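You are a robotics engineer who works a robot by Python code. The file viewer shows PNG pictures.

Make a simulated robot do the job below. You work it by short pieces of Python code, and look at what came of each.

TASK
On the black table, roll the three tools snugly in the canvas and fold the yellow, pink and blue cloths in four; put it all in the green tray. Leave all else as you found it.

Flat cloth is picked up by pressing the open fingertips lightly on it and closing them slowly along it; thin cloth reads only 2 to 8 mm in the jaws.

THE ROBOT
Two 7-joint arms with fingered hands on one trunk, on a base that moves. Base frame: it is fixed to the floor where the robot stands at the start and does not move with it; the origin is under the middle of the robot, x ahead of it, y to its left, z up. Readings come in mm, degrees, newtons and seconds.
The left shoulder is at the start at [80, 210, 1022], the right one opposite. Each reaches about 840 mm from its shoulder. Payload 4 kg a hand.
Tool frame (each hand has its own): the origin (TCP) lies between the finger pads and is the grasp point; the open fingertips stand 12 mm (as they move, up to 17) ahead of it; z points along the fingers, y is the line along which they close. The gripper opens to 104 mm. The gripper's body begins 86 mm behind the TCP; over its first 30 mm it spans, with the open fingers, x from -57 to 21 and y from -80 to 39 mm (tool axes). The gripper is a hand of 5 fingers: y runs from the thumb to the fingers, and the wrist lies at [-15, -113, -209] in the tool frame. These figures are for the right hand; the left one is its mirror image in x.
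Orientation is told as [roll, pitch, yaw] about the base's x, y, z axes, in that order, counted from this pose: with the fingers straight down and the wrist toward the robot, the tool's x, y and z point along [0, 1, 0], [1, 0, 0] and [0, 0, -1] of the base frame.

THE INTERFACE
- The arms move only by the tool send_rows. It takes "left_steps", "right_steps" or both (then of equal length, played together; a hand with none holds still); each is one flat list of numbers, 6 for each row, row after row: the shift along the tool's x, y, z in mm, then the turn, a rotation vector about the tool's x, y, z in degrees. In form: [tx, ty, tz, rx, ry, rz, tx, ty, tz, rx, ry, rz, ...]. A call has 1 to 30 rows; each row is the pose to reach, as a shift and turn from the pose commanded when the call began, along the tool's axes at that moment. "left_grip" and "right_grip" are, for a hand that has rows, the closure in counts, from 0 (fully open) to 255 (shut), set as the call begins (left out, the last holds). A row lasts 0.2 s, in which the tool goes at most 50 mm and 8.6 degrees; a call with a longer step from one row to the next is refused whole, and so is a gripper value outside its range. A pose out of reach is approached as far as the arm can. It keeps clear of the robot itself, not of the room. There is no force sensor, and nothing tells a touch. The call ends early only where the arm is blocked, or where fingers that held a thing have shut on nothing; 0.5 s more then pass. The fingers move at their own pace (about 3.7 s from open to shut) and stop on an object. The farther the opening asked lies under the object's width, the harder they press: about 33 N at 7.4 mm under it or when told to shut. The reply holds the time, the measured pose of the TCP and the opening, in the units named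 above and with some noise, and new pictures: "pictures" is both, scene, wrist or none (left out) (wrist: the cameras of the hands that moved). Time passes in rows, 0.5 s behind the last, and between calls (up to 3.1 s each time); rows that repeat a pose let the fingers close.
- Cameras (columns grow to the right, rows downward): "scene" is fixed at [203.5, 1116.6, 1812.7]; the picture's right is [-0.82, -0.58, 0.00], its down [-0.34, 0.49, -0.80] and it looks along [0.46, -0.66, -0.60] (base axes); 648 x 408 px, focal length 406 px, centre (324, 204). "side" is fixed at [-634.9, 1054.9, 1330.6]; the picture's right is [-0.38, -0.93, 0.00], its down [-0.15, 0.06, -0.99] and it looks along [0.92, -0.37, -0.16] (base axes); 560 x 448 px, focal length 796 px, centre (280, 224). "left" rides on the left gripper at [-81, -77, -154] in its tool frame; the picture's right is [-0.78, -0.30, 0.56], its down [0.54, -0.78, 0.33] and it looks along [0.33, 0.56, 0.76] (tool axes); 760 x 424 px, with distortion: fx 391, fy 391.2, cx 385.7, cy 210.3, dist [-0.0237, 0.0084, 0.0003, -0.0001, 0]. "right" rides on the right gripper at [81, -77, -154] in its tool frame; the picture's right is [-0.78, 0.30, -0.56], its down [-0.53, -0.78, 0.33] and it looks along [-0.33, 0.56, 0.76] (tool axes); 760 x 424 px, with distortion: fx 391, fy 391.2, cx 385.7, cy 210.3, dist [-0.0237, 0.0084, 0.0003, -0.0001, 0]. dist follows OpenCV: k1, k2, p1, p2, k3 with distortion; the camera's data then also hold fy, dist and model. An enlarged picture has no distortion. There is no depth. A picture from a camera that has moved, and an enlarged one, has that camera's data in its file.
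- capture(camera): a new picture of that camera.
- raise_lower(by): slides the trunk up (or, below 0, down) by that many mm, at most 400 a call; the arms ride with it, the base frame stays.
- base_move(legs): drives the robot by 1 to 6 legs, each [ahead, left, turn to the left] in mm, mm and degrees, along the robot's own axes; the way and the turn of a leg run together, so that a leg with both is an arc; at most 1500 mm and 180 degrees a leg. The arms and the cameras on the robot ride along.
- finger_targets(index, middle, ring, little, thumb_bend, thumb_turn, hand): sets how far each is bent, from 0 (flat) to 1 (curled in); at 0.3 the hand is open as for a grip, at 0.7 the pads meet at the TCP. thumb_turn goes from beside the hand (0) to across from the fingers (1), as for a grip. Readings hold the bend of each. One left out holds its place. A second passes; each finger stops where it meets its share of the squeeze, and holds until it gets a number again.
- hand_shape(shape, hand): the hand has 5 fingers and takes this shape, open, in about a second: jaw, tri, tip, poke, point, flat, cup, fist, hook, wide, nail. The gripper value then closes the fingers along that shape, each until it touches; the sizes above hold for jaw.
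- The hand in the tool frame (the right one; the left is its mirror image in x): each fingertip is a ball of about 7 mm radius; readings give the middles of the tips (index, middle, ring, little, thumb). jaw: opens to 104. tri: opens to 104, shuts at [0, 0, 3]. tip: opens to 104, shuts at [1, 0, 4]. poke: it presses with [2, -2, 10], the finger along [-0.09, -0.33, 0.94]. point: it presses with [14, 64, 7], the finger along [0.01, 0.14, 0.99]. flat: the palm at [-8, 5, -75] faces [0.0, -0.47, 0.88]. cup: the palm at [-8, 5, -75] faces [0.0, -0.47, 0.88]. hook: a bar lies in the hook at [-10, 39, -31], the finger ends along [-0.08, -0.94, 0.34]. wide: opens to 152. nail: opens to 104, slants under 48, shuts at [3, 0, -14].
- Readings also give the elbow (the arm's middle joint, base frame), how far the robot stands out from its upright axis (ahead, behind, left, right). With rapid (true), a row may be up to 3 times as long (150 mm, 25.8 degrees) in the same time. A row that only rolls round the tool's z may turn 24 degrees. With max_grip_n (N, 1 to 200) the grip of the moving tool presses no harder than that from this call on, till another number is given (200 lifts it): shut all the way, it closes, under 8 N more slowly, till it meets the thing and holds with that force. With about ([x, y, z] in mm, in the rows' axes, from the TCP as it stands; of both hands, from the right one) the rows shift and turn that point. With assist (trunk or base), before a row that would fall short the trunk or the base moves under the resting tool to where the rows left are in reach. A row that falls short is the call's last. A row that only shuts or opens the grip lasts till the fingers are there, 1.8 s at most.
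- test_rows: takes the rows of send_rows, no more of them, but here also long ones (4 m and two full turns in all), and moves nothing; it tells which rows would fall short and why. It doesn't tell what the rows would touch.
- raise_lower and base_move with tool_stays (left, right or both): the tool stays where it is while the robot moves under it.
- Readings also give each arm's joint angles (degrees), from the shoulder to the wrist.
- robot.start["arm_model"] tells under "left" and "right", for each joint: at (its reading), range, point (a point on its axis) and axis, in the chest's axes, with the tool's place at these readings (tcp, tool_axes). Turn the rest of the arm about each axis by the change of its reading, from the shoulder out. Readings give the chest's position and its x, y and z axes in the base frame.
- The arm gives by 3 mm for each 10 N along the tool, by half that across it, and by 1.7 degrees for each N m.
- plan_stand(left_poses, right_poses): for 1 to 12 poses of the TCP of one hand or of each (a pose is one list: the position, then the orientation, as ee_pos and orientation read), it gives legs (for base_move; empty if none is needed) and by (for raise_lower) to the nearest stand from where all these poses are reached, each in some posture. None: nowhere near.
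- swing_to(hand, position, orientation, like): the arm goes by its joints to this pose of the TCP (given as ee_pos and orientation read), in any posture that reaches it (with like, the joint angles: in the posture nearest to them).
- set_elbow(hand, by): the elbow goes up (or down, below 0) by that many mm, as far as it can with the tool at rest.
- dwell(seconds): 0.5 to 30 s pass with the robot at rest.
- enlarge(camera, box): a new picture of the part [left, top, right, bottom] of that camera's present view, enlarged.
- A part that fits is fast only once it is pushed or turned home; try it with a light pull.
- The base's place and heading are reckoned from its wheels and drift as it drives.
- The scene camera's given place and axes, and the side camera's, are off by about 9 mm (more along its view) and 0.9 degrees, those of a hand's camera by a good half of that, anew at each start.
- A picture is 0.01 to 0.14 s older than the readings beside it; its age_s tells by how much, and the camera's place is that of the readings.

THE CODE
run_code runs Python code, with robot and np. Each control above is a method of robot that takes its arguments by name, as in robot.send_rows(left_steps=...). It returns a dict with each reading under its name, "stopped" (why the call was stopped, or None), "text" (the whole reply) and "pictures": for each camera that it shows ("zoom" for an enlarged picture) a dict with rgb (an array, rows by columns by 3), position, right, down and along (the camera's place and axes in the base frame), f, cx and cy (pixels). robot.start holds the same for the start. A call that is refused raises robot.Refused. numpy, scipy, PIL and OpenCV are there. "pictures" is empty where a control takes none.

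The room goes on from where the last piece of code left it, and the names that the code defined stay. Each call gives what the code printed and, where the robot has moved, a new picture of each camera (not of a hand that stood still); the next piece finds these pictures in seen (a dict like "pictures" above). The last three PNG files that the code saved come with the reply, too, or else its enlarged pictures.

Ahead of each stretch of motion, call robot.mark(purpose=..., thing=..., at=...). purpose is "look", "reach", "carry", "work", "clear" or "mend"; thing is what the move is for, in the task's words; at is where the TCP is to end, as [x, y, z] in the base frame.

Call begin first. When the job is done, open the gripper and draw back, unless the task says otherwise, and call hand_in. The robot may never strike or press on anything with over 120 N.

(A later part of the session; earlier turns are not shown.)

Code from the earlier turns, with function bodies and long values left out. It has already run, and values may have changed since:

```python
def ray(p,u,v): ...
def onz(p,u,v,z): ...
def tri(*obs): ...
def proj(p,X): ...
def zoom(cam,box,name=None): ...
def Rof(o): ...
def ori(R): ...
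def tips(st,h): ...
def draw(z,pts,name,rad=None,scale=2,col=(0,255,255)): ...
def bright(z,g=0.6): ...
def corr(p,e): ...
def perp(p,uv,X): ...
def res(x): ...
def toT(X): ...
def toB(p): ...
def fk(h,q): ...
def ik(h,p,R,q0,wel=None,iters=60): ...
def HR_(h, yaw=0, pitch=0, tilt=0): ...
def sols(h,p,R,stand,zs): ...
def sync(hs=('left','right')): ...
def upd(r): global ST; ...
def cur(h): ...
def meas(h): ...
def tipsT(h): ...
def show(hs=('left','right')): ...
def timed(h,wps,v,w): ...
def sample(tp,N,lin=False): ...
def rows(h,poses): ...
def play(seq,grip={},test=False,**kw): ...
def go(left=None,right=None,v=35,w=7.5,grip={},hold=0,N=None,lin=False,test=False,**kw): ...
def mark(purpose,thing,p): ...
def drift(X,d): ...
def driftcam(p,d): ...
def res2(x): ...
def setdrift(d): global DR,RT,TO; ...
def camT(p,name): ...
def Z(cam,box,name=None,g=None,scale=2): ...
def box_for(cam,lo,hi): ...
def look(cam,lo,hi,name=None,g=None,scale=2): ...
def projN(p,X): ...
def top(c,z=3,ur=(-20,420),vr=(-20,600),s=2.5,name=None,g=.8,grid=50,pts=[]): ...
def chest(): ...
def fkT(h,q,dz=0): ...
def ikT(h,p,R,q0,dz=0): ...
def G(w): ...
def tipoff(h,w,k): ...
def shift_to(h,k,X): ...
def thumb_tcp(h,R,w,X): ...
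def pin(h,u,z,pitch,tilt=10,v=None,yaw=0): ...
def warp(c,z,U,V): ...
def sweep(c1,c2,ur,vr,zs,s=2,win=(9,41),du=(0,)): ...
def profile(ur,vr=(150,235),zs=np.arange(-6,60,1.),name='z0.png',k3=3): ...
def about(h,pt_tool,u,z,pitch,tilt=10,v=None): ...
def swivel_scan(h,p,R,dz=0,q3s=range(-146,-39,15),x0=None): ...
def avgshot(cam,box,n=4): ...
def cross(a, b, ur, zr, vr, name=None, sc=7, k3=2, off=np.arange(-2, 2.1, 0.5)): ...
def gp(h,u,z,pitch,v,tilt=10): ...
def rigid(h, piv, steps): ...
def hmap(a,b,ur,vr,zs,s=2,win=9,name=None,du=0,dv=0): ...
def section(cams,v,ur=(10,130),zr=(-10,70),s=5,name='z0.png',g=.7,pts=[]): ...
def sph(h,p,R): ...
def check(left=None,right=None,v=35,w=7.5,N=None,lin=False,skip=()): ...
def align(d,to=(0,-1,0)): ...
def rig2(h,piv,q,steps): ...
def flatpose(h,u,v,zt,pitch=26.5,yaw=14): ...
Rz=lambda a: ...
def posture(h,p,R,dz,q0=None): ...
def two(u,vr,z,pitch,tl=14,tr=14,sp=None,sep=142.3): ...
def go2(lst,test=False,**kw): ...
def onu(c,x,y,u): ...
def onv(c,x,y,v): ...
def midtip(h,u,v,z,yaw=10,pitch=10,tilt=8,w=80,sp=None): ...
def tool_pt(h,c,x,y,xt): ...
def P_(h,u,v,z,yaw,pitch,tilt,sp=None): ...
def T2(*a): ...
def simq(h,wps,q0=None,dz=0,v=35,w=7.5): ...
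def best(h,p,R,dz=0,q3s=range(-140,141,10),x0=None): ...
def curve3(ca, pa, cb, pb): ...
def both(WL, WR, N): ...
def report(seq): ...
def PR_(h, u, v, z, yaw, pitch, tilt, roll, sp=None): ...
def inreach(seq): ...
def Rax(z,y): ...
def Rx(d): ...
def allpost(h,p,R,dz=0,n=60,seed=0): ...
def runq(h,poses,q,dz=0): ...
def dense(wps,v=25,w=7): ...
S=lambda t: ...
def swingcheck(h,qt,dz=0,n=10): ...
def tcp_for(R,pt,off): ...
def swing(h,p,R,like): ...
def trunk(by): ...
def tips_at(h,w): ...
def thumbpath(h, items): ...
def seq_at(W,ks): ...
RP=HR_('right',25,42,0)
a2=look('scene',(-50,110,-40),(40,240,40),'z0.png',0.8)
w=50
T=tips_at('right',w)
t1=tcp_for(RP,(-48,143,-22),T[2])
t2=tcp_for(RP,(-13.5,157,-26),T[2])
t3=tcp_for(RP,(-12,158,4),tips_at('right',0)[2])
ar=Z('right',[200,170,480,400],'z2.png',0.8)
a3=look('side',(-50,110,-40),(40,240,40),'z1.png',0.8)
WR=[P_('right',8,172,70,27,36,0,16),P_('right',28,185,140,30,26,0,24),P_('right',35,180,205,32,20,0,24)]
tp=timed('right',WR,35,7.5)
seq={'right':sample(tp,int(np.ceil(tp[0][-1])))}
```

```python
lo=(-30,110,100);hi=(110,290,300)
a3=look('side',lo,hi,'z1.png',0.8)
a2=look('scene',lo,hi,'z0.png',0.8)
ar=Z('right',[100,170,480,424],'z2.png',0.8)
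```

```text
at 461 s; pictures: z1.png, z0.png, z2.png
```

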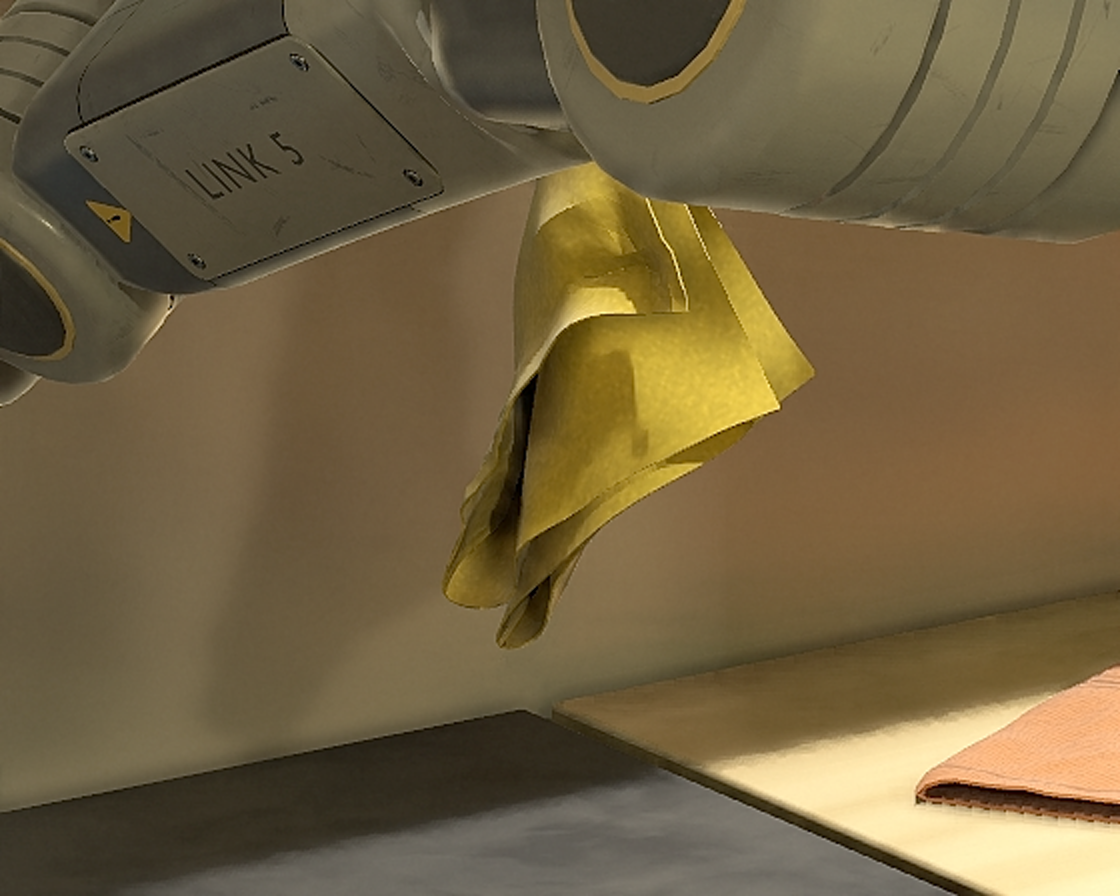

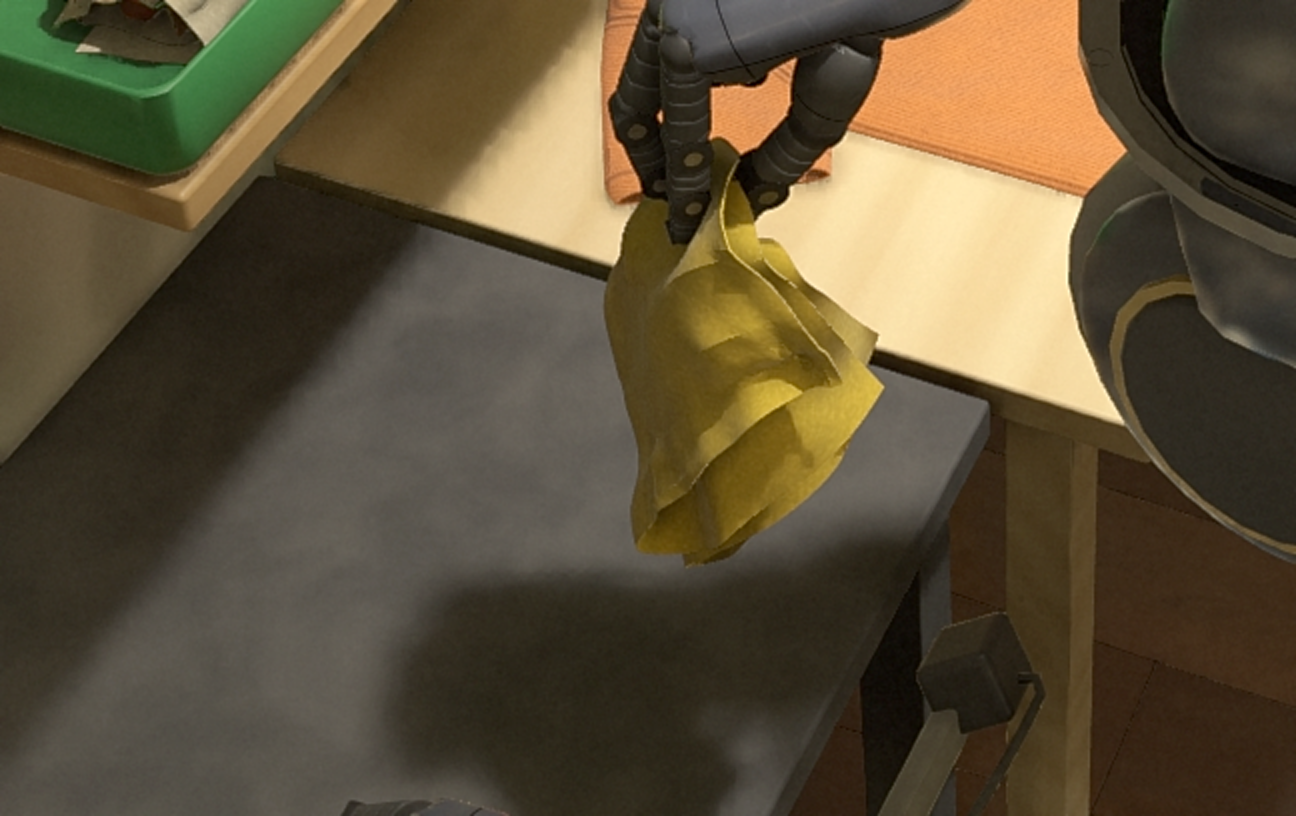

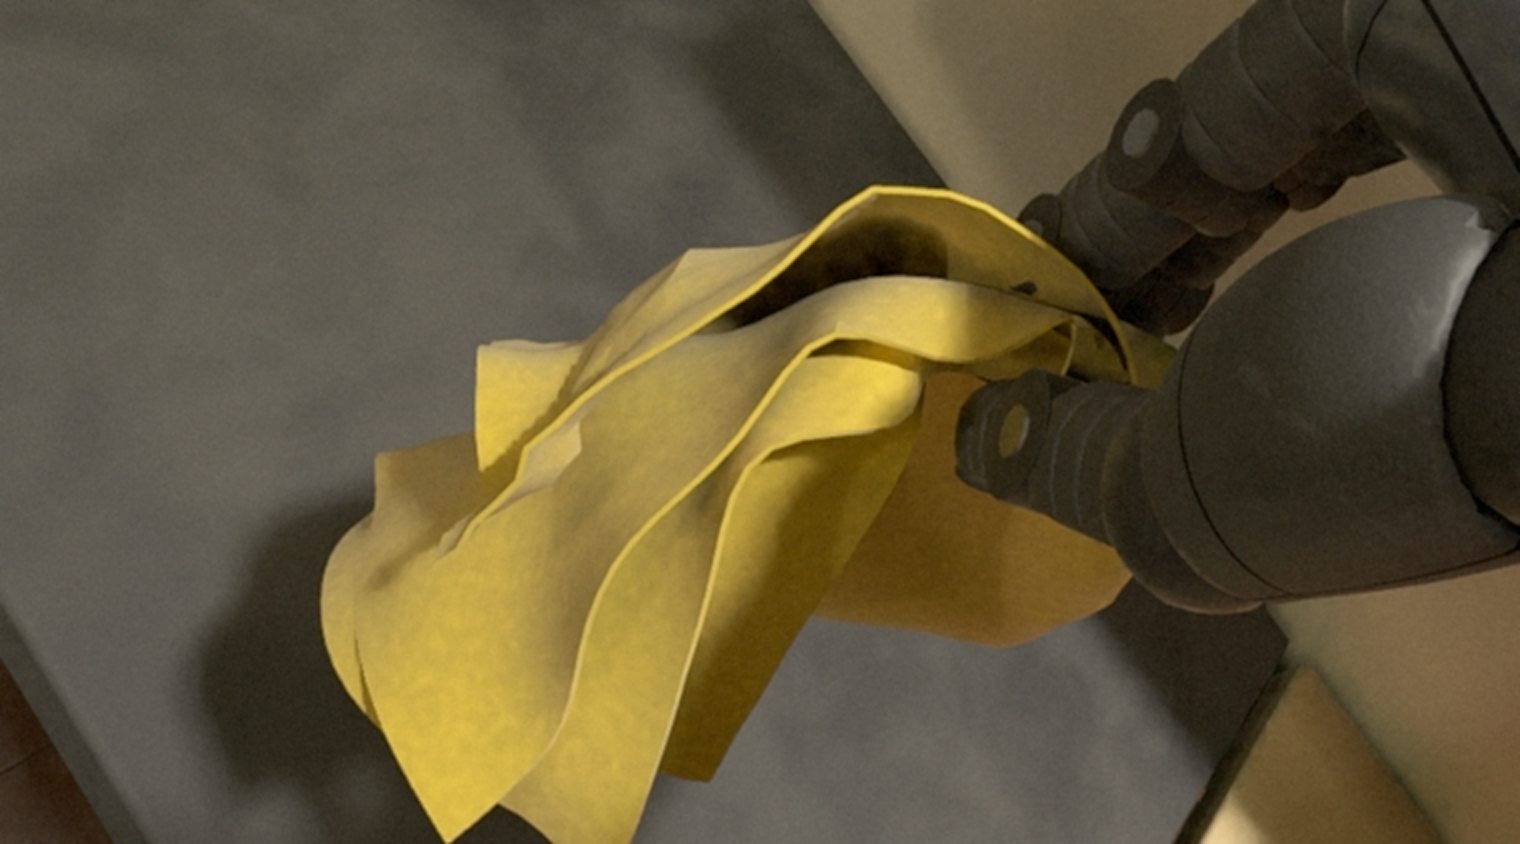

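```python
p,R=meas('right')
for n,X in [('c1',T2((a3,688,313),(a2,838,383))),('c2',T2((a3,780,407),(a2,885,385),(ar,448,842))),('c4',T2((a3,815,372),(a2,878,335))),('b1',T2((a3,450,597),(a2,642,551))),('b2',T2((a3,505,647),(a2,690,565))),('c1r',T2((a3,688,313),(ar,440,555))),('c4r',T2((a3,815,372),(ar,711,780)))]:
    print(n,X,((X[0]-p)).round(0),((X[0]-p)@R).round(0))
for z in(160,170,180): print(onz(ar,1130/2,575/2,z).round(0),onz(ar,1010/2,645/2,z).round(0))
print(R.round(2))
draw(a2,[onz(ar,1130/2,575/2,170),onz(ar,1010/2,645/2,170)],'z0.png');draw(a3,[onz(ar,1130/2,575/2,170),onz(ar,1010/2,645/2,170)],'z1.png');
```

```text
c1 (array([-28.8, 203.3, 241.7]), [0.4, 0.4]) [-64.  22. -43.] [ 53. -55.  26.]
c2 (array([-34.6, 178.2, 214.7]), [0.6, 0.8, 0.7]) [-70.  -3. -70.] [ 35. -81.  45.]
c4 (array([-23.5, 159.4, 219.1]), [0.2, 0.2]) [-59. -21. -66.] [ 13. -80.  41.]
b1 (array([ 38.9, 237.7, 155.8]), [0.2, 0.2]) [   4.   57. -129.] [ 47. -13. 132.]
b2 (array([ 24.6, 228.9, 143.6]), [0.1, 0.1]) [ -11.   48. -141.] [ 47. -33. 138.]
c1r (array([-31.3, 205.8, 243.1]), [1.2, 1.2]) [-67.  25. -42.] [ 56. -55.  24.]
c4r (array([ -9. , 157.4, 218.2]), [7.0, 7.0]) [-44. -23. -67.] [  4. -70.  46.]
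[159. 122. 160.] [110. 133. 160.]
[147. 124. 170.] [101. 135. 170.]
[136. 126. 180.] [ 92. 137. 180.]
[[-0.5  0.8  0.3]
 [ 0.8  0.5  0.2]
 [-0.   0.3 -0.9]]
at 461 s; pictures: z0.png, z1.png
```

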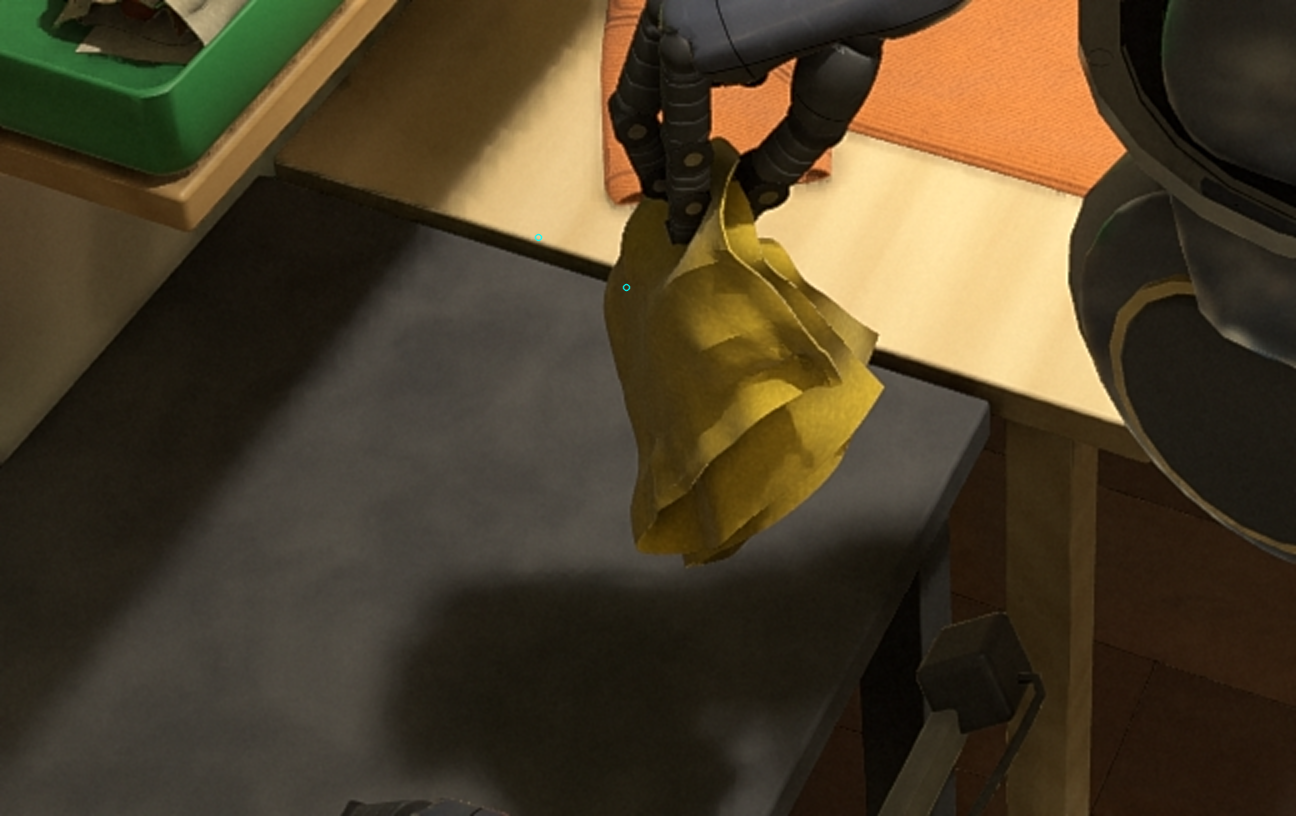

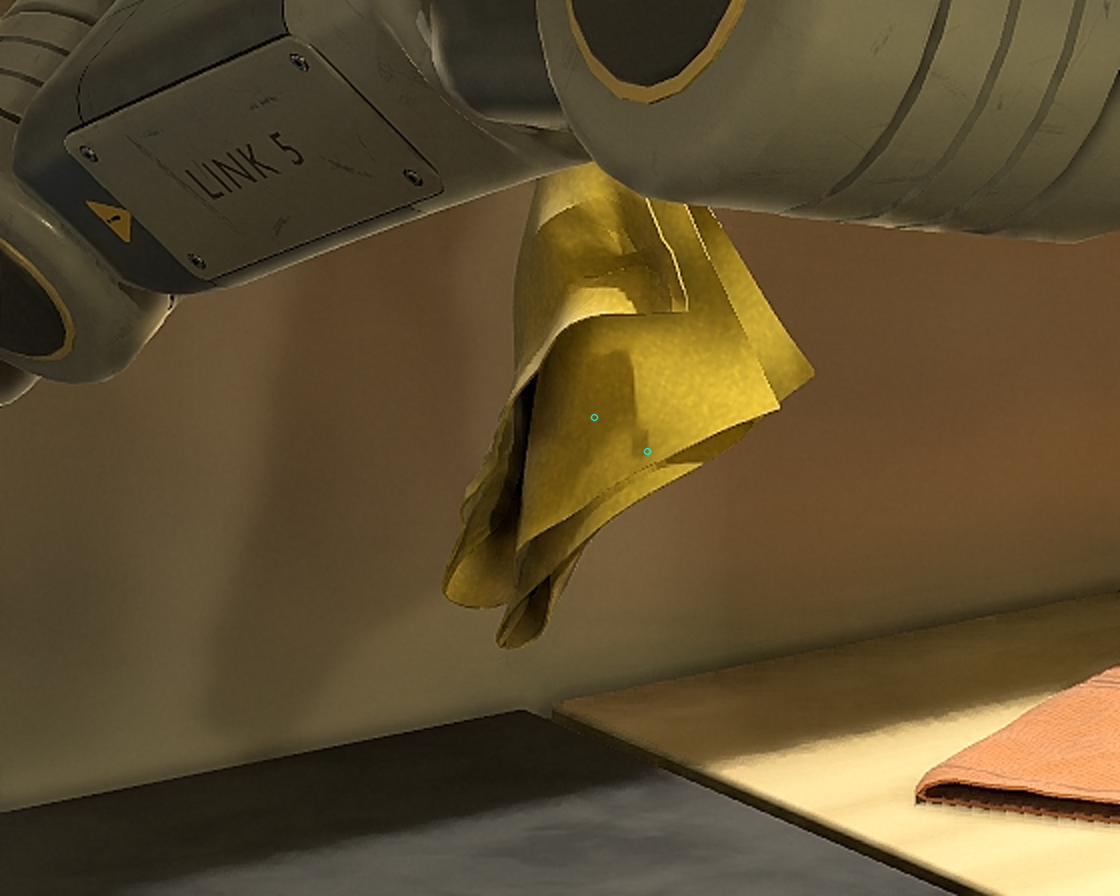

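```python
WR=[P_('right',45,165,410,48,28,-5,30),P_('right',62,165,555,58,38,-12,30),P_('right',180,195,570,68,30,-22,30),P_('right',268,215,545,75,24,-28,22)]
WR2=[P_('right',270,195,495,75,25,-26,14),P_('right',271,125,445,75,30,-20,18),P_('right',272,60,412,72,35,-12,16),P_('right',272,8,393,70,38,-5,12)]
check(right=WR+WR2)
tp=timed('right',WR+WR2,35,7.5);seq={'right':sample(tp,30)};print(inreach(seq))
simq('right',WR+WR2)
cs=look('scene',(150,-40,349),(400,300,391),'z0.png',0.8)
top(cs,362,(140,410),(-60,320),3,'z2.png',grid=20)
```

```text
rows 36 {'r shelf': (32, 35, 11), 'r tray': (-5, 35, 11)}
True
1 [ 39. 170. 343.] [ -4. -10. -12. 133.  19. -65. -23.] margin 14 err 0.0 elbow [-336.  -18.  310.]
3 [ 44. 165. 401.] [ -1.   1.  -8. 136.  30. -78. -27.] margin 10 err 0.0 elbow [-279.  -11.  302.]
5 [ 49. 165. 468.] [  0.  16.  -6. 138.  36. -90. -21.] margin 8 err 0.0 elbow [-199.   -9.  308.]
7 [ 55. 165. 534.] [  1.  33.  -4. 137.  43. -98. -14.] margin 10 err 0.0 elbow [-118.  -10.  339.]
9 [ 72. 167. 559.] [  1.  39.  -3. 132.  46. -98. -16.] margin 14 err 0.0 elbow [-89. -11. 357.]
11 [134. 183. 568.] [  0.  47.  -6. 118.  44. -94. -24.] margin 21 err 0.0 elbow [-59.  -9. 383.]
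13 [194. 198. 569.] [ -1.  53.  -9. 104.  43. -89. -32.] margin 26 err 0.0 elbow [-36.  -6. 406.]
15 [245. 210. 559.] [ -1.  57. -10.  91.  43. -83. -41.] margin 32 err 0.0 elbow [-24.  -3. 422.]
17 [268. 215. 543.] [ -2.  58. -11.  85.  44. -80. -47.] margin 35 err 0.0 elbow [-21.  -2. 426.]
19 [269. 207. 518.] [ -1.  54. -11.  85.  45. -78. -50.] margin 36 err 0.0 elbow [-32.  -7. 410.]
21 [270. 193. 492.] [  1.  50.  -9.  85.  48. -77. -53.] margin 37 err 0.0 elbow [-46. -13. 395.]
23 [271. 167. 470.] [  4.  47.  -7.  84.  53. -78. -58.] margin 37 err 0.0 elbow [-58. -23. 383.]
25 [271. 134. 450.] [  8.  45.  -4.  82.  58. -80. -64.] margin 34 err 0.0 elbow [-68. -34. 376.]
27 [271. 105. 434.] [ 11.  44.  -2.  78.  63. -83. -68.] margin 32 err 0.0 elbow [-73. -43. 373.]
29 [272.  77. 419.] [ 14.  44.   0.  73.  67. -85. -72.] margin 29 err 0.0 elbow [-75. -52. 373.]
31 [272.  51. 408.] [ 16.  45.   2.  68.  69. -88. -74.] margin 26 err 0.0 elbow [-74. -61. 376.]
33 [272.  28. 399.] [ 19.  47.   3.  63.  71. -91. -77.] margin 24 err 0.0 elbow [-70. -71. 381.]
35 [272.   8. 393.] [ 21.  49.   4.  57.  73. -94. -79.] margin 21 err 0.0 elbow [-65. -81. 389.]
at 461 s; pictures: scene, side, z0.png, z2.png
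```

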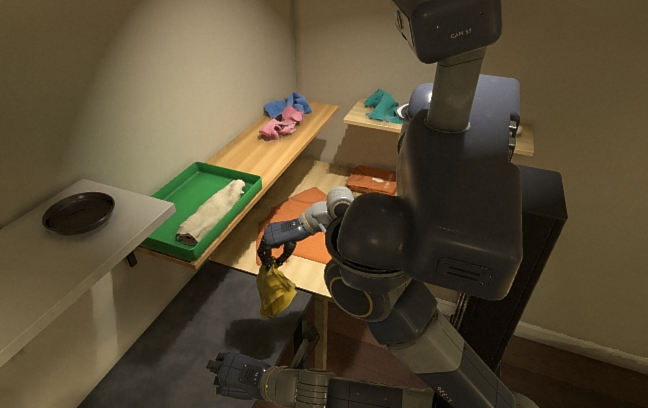

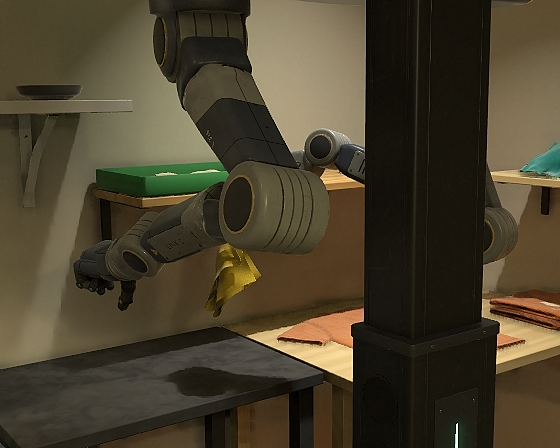

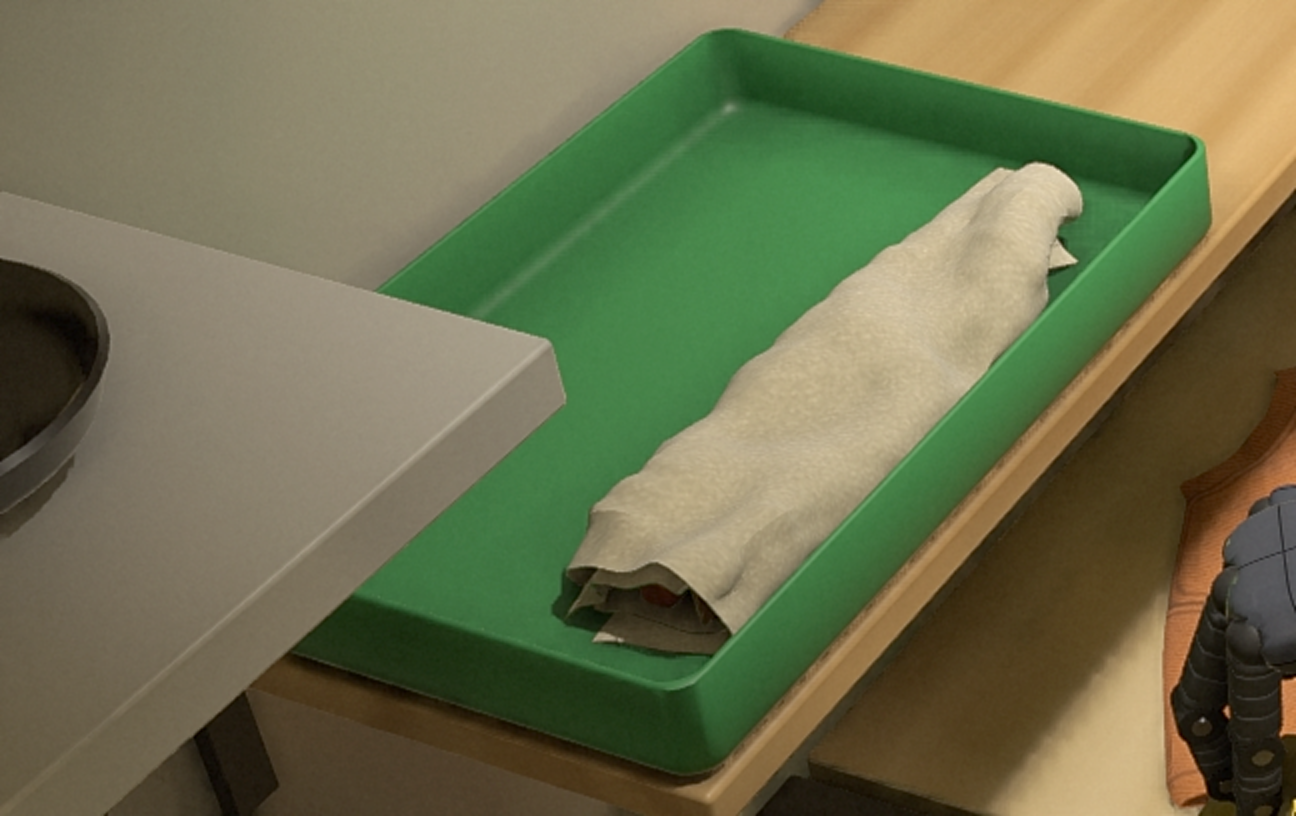

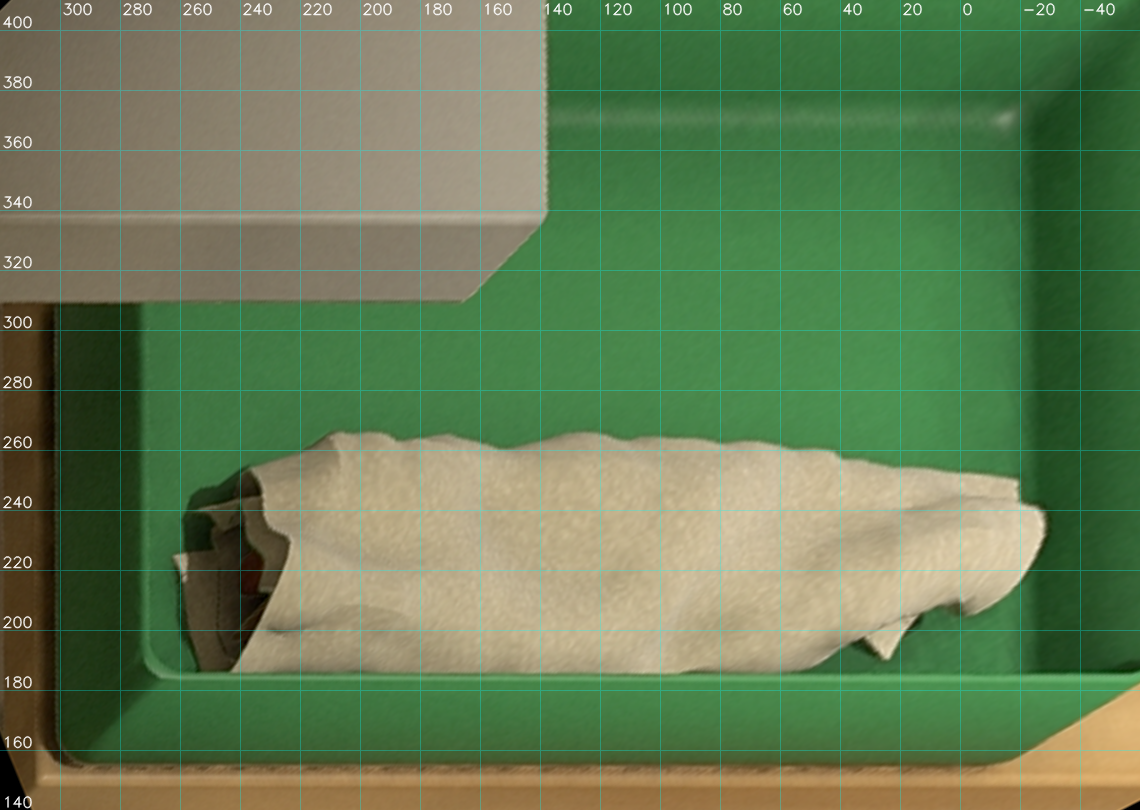

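```python
WR=[P_('right',42,165,410,48,28,-5,30),P_('right',58,165,555,58,38,-12,30),P_('right',175,190,570,68,30,-22,30),P_('right',262,205,548,75,24,-28,22)]
go(right=WR);show(['right'])
```

```text
right t 465.3 pos [261.9 204.9 547.7] err [-0.1 -0.1 -0.3] rot err [-0.  -0.1 -0. ] open 0.0 elbow [-21.  -6. 424.] q [ -1.  57. -10.  88.  44. -82. -46.]
at 465 s; pictures: scene, right, side
```

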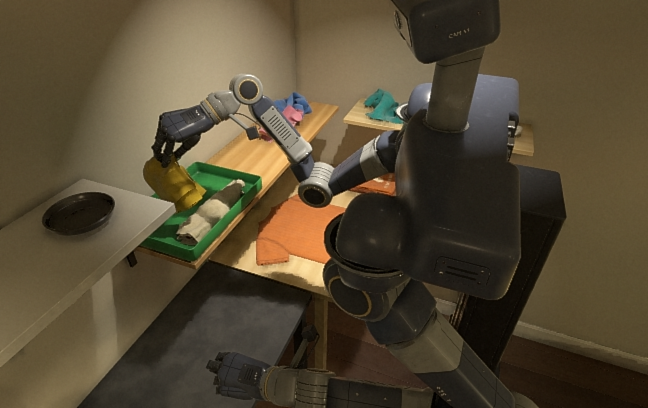

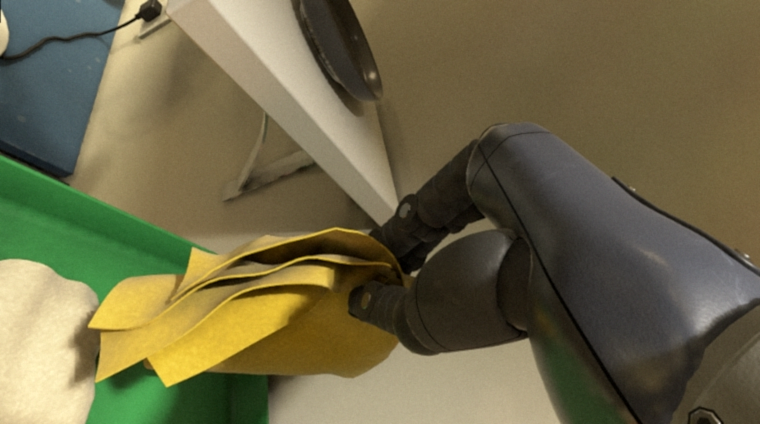

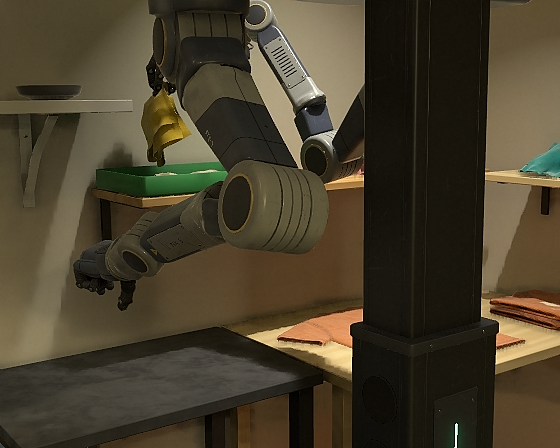

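```python
lo=(190,130,380);hi=(390,270,570)
a3=look('side',lo,hi,'z1.png',0.8)
a2=look('scene',lo,hi,'z0.png',0.8)
ar=Z('right',[100,170,480,424],'z2.png',0.8)
```

```text
at 466 s; pictures: z1.png, z0.png, z2.png
```

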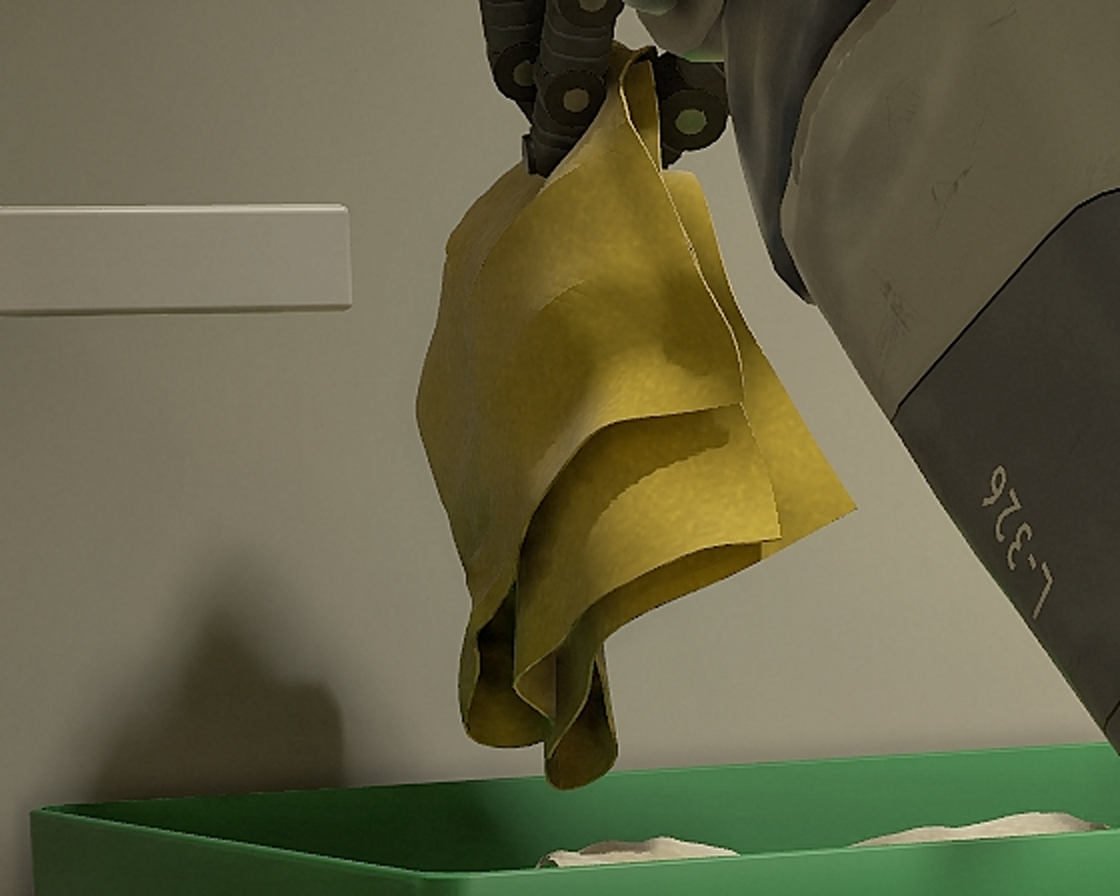

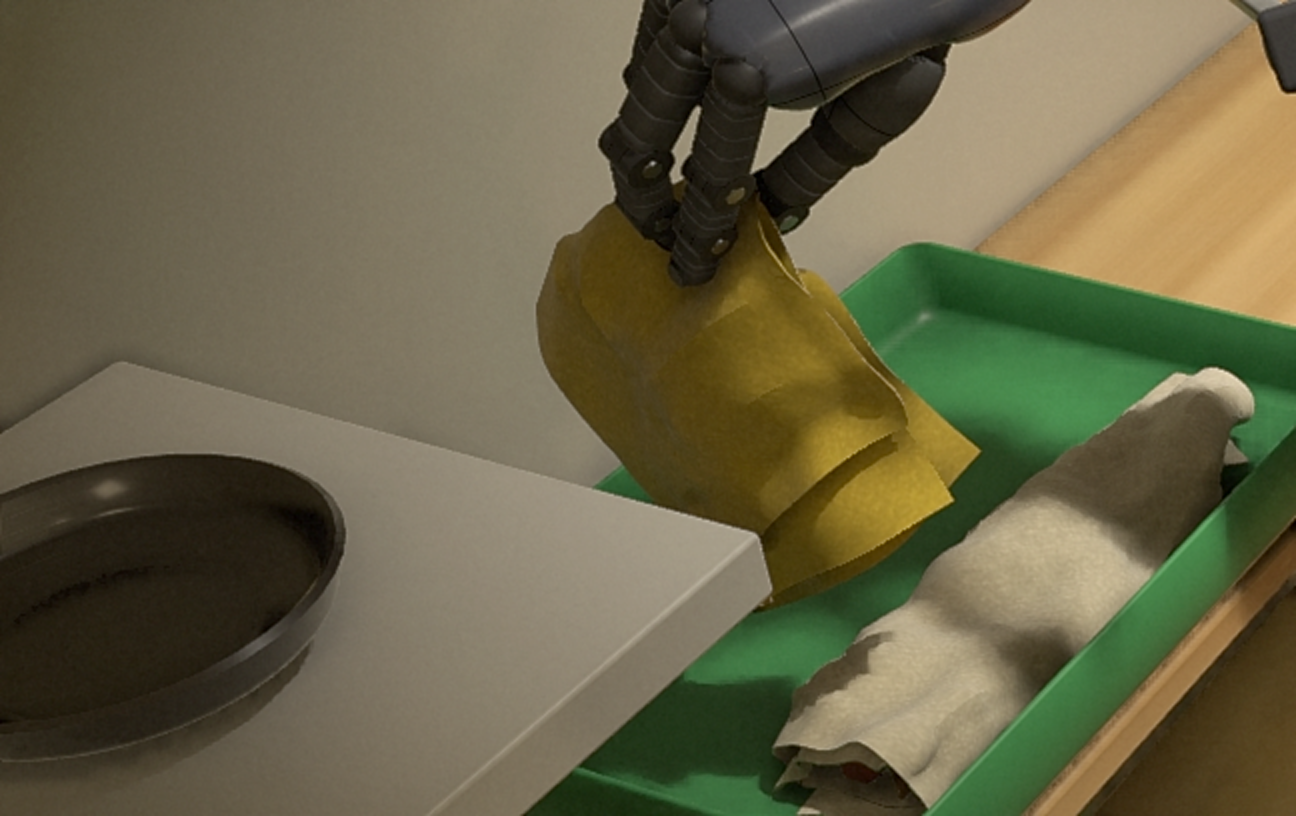

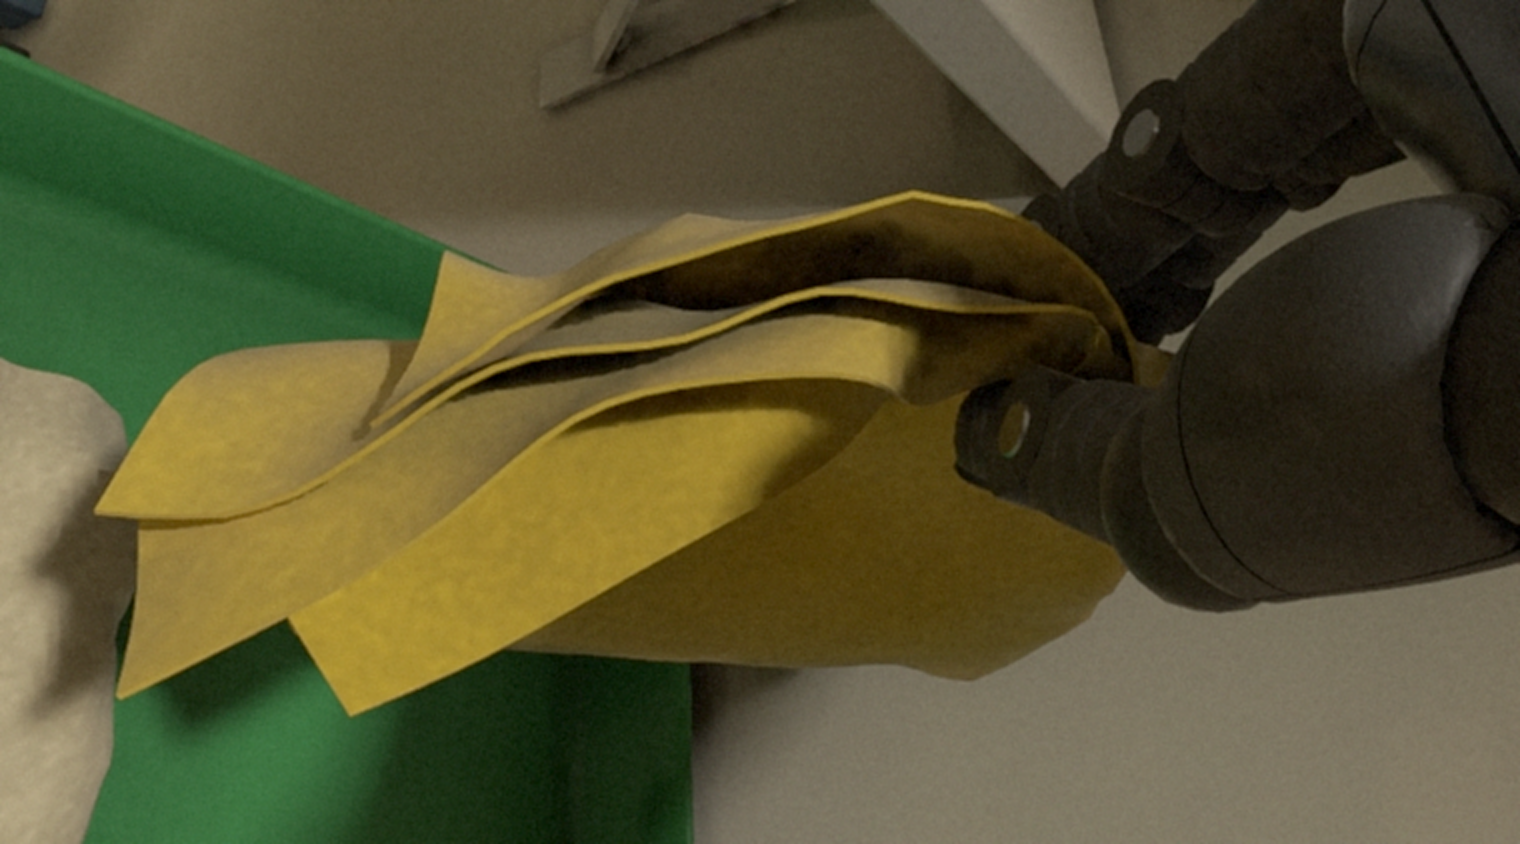

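```python
p,R=meas('right')
for n,X in [('c1',T2((a3,742,402),(a2,905,430),(ar,365,432))),('c2',T2((a3,780,538),(a2,953,502),(ar,95,513))),('c3',T2((a3,856,510),(a2,980,451),(ar,118,698))),('c4?',T2((a3,856,510),(a2,980,451),(ar,352,714))),('ctr',T2((a3,417,405),(a2,545,355))),('ctr2',T2((a2,545,355),(ar,975,680)))]:
    print(n,X,((X[0]-p)).round(0))
print([onv(a3,x/2,y/2,v).round(0) for x,y,v in[(565,790,200),(565,790,215),(565,790,230),(500,747,225),(500,747,240)]])
```

```text
c1 (array([202.4, 197.7, 483.7]), [0.2, 0.3, 0.1]) [-60.  -7. -64.]
c2 (array([192.5, 194.3, 454.7]), [0.4, 0.4, 0.3]) [-69. -11. -93.]
c3 (array([195.5, 173.2, 460.4]), [0.7, 0.8, 0.4]) [-66. -32. -87.]
c4? (array([208.2, 168.2, 461.5]), [2.9, 9.7, 12.1]) [-54. -37. -86.]
ctr (array([342.7, 206.8, 481.3]), [1.9, 1.9]) [ 81.   2. -66.]
ctr2 (array([365.5, 185.6, 471.1]), [6.0, 6.0]) [104. -19. -77.]
[array([289., 200., 393.]), array([259., 215., 395.]), array([229., 230., 398.]), array([271., 225., 405.]), array([241., 240., 408.])]
at 466 s; pictures: none, as the robot has not moved
```

```python
WR=[P_('right',325,212,528,55,24,-26,18),P_('right',318,197,497,55,25,-24,12),P_('right',283,150,457,55,28,-18,16),P_('right',266,95,428,48,33,-10,16),P_('right',262,45,408,38,38,-3,14),P_('right',262,12,398,32,40,0,10)]
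check(right=WR)
tp=timed('right',WR,35,7.5);seq={'right':sample(tp,int(np.ceil(tp[0][-1])))}
if inreach(seq): play(seq);show(['right'])
cs=look('scene',(150,-40,349),(400,300,391),'z0.png',0.8)
top(cs,362,(140,410),(-60,320),3,'z2.png',grid=20)
ar=Z('right',[0,100,520,424],'z1.png',0.8)
```

```text
rows 23 {'r shelf': (35, 22, 11), 'r tray': (-4, 22, 11)}
right t 471.7 pos [262.   12.1 398. ] err [-0.   0.1  0. ] rot err [-0.2  0.1  0.2] open 0.0 elbow [-156.  -33.  322.] q [ 15.  25.   4.  94.  55. -65. -49.]
at 472 s; pictures: scene, right, side, z0.png, z2.png, z1.png
```

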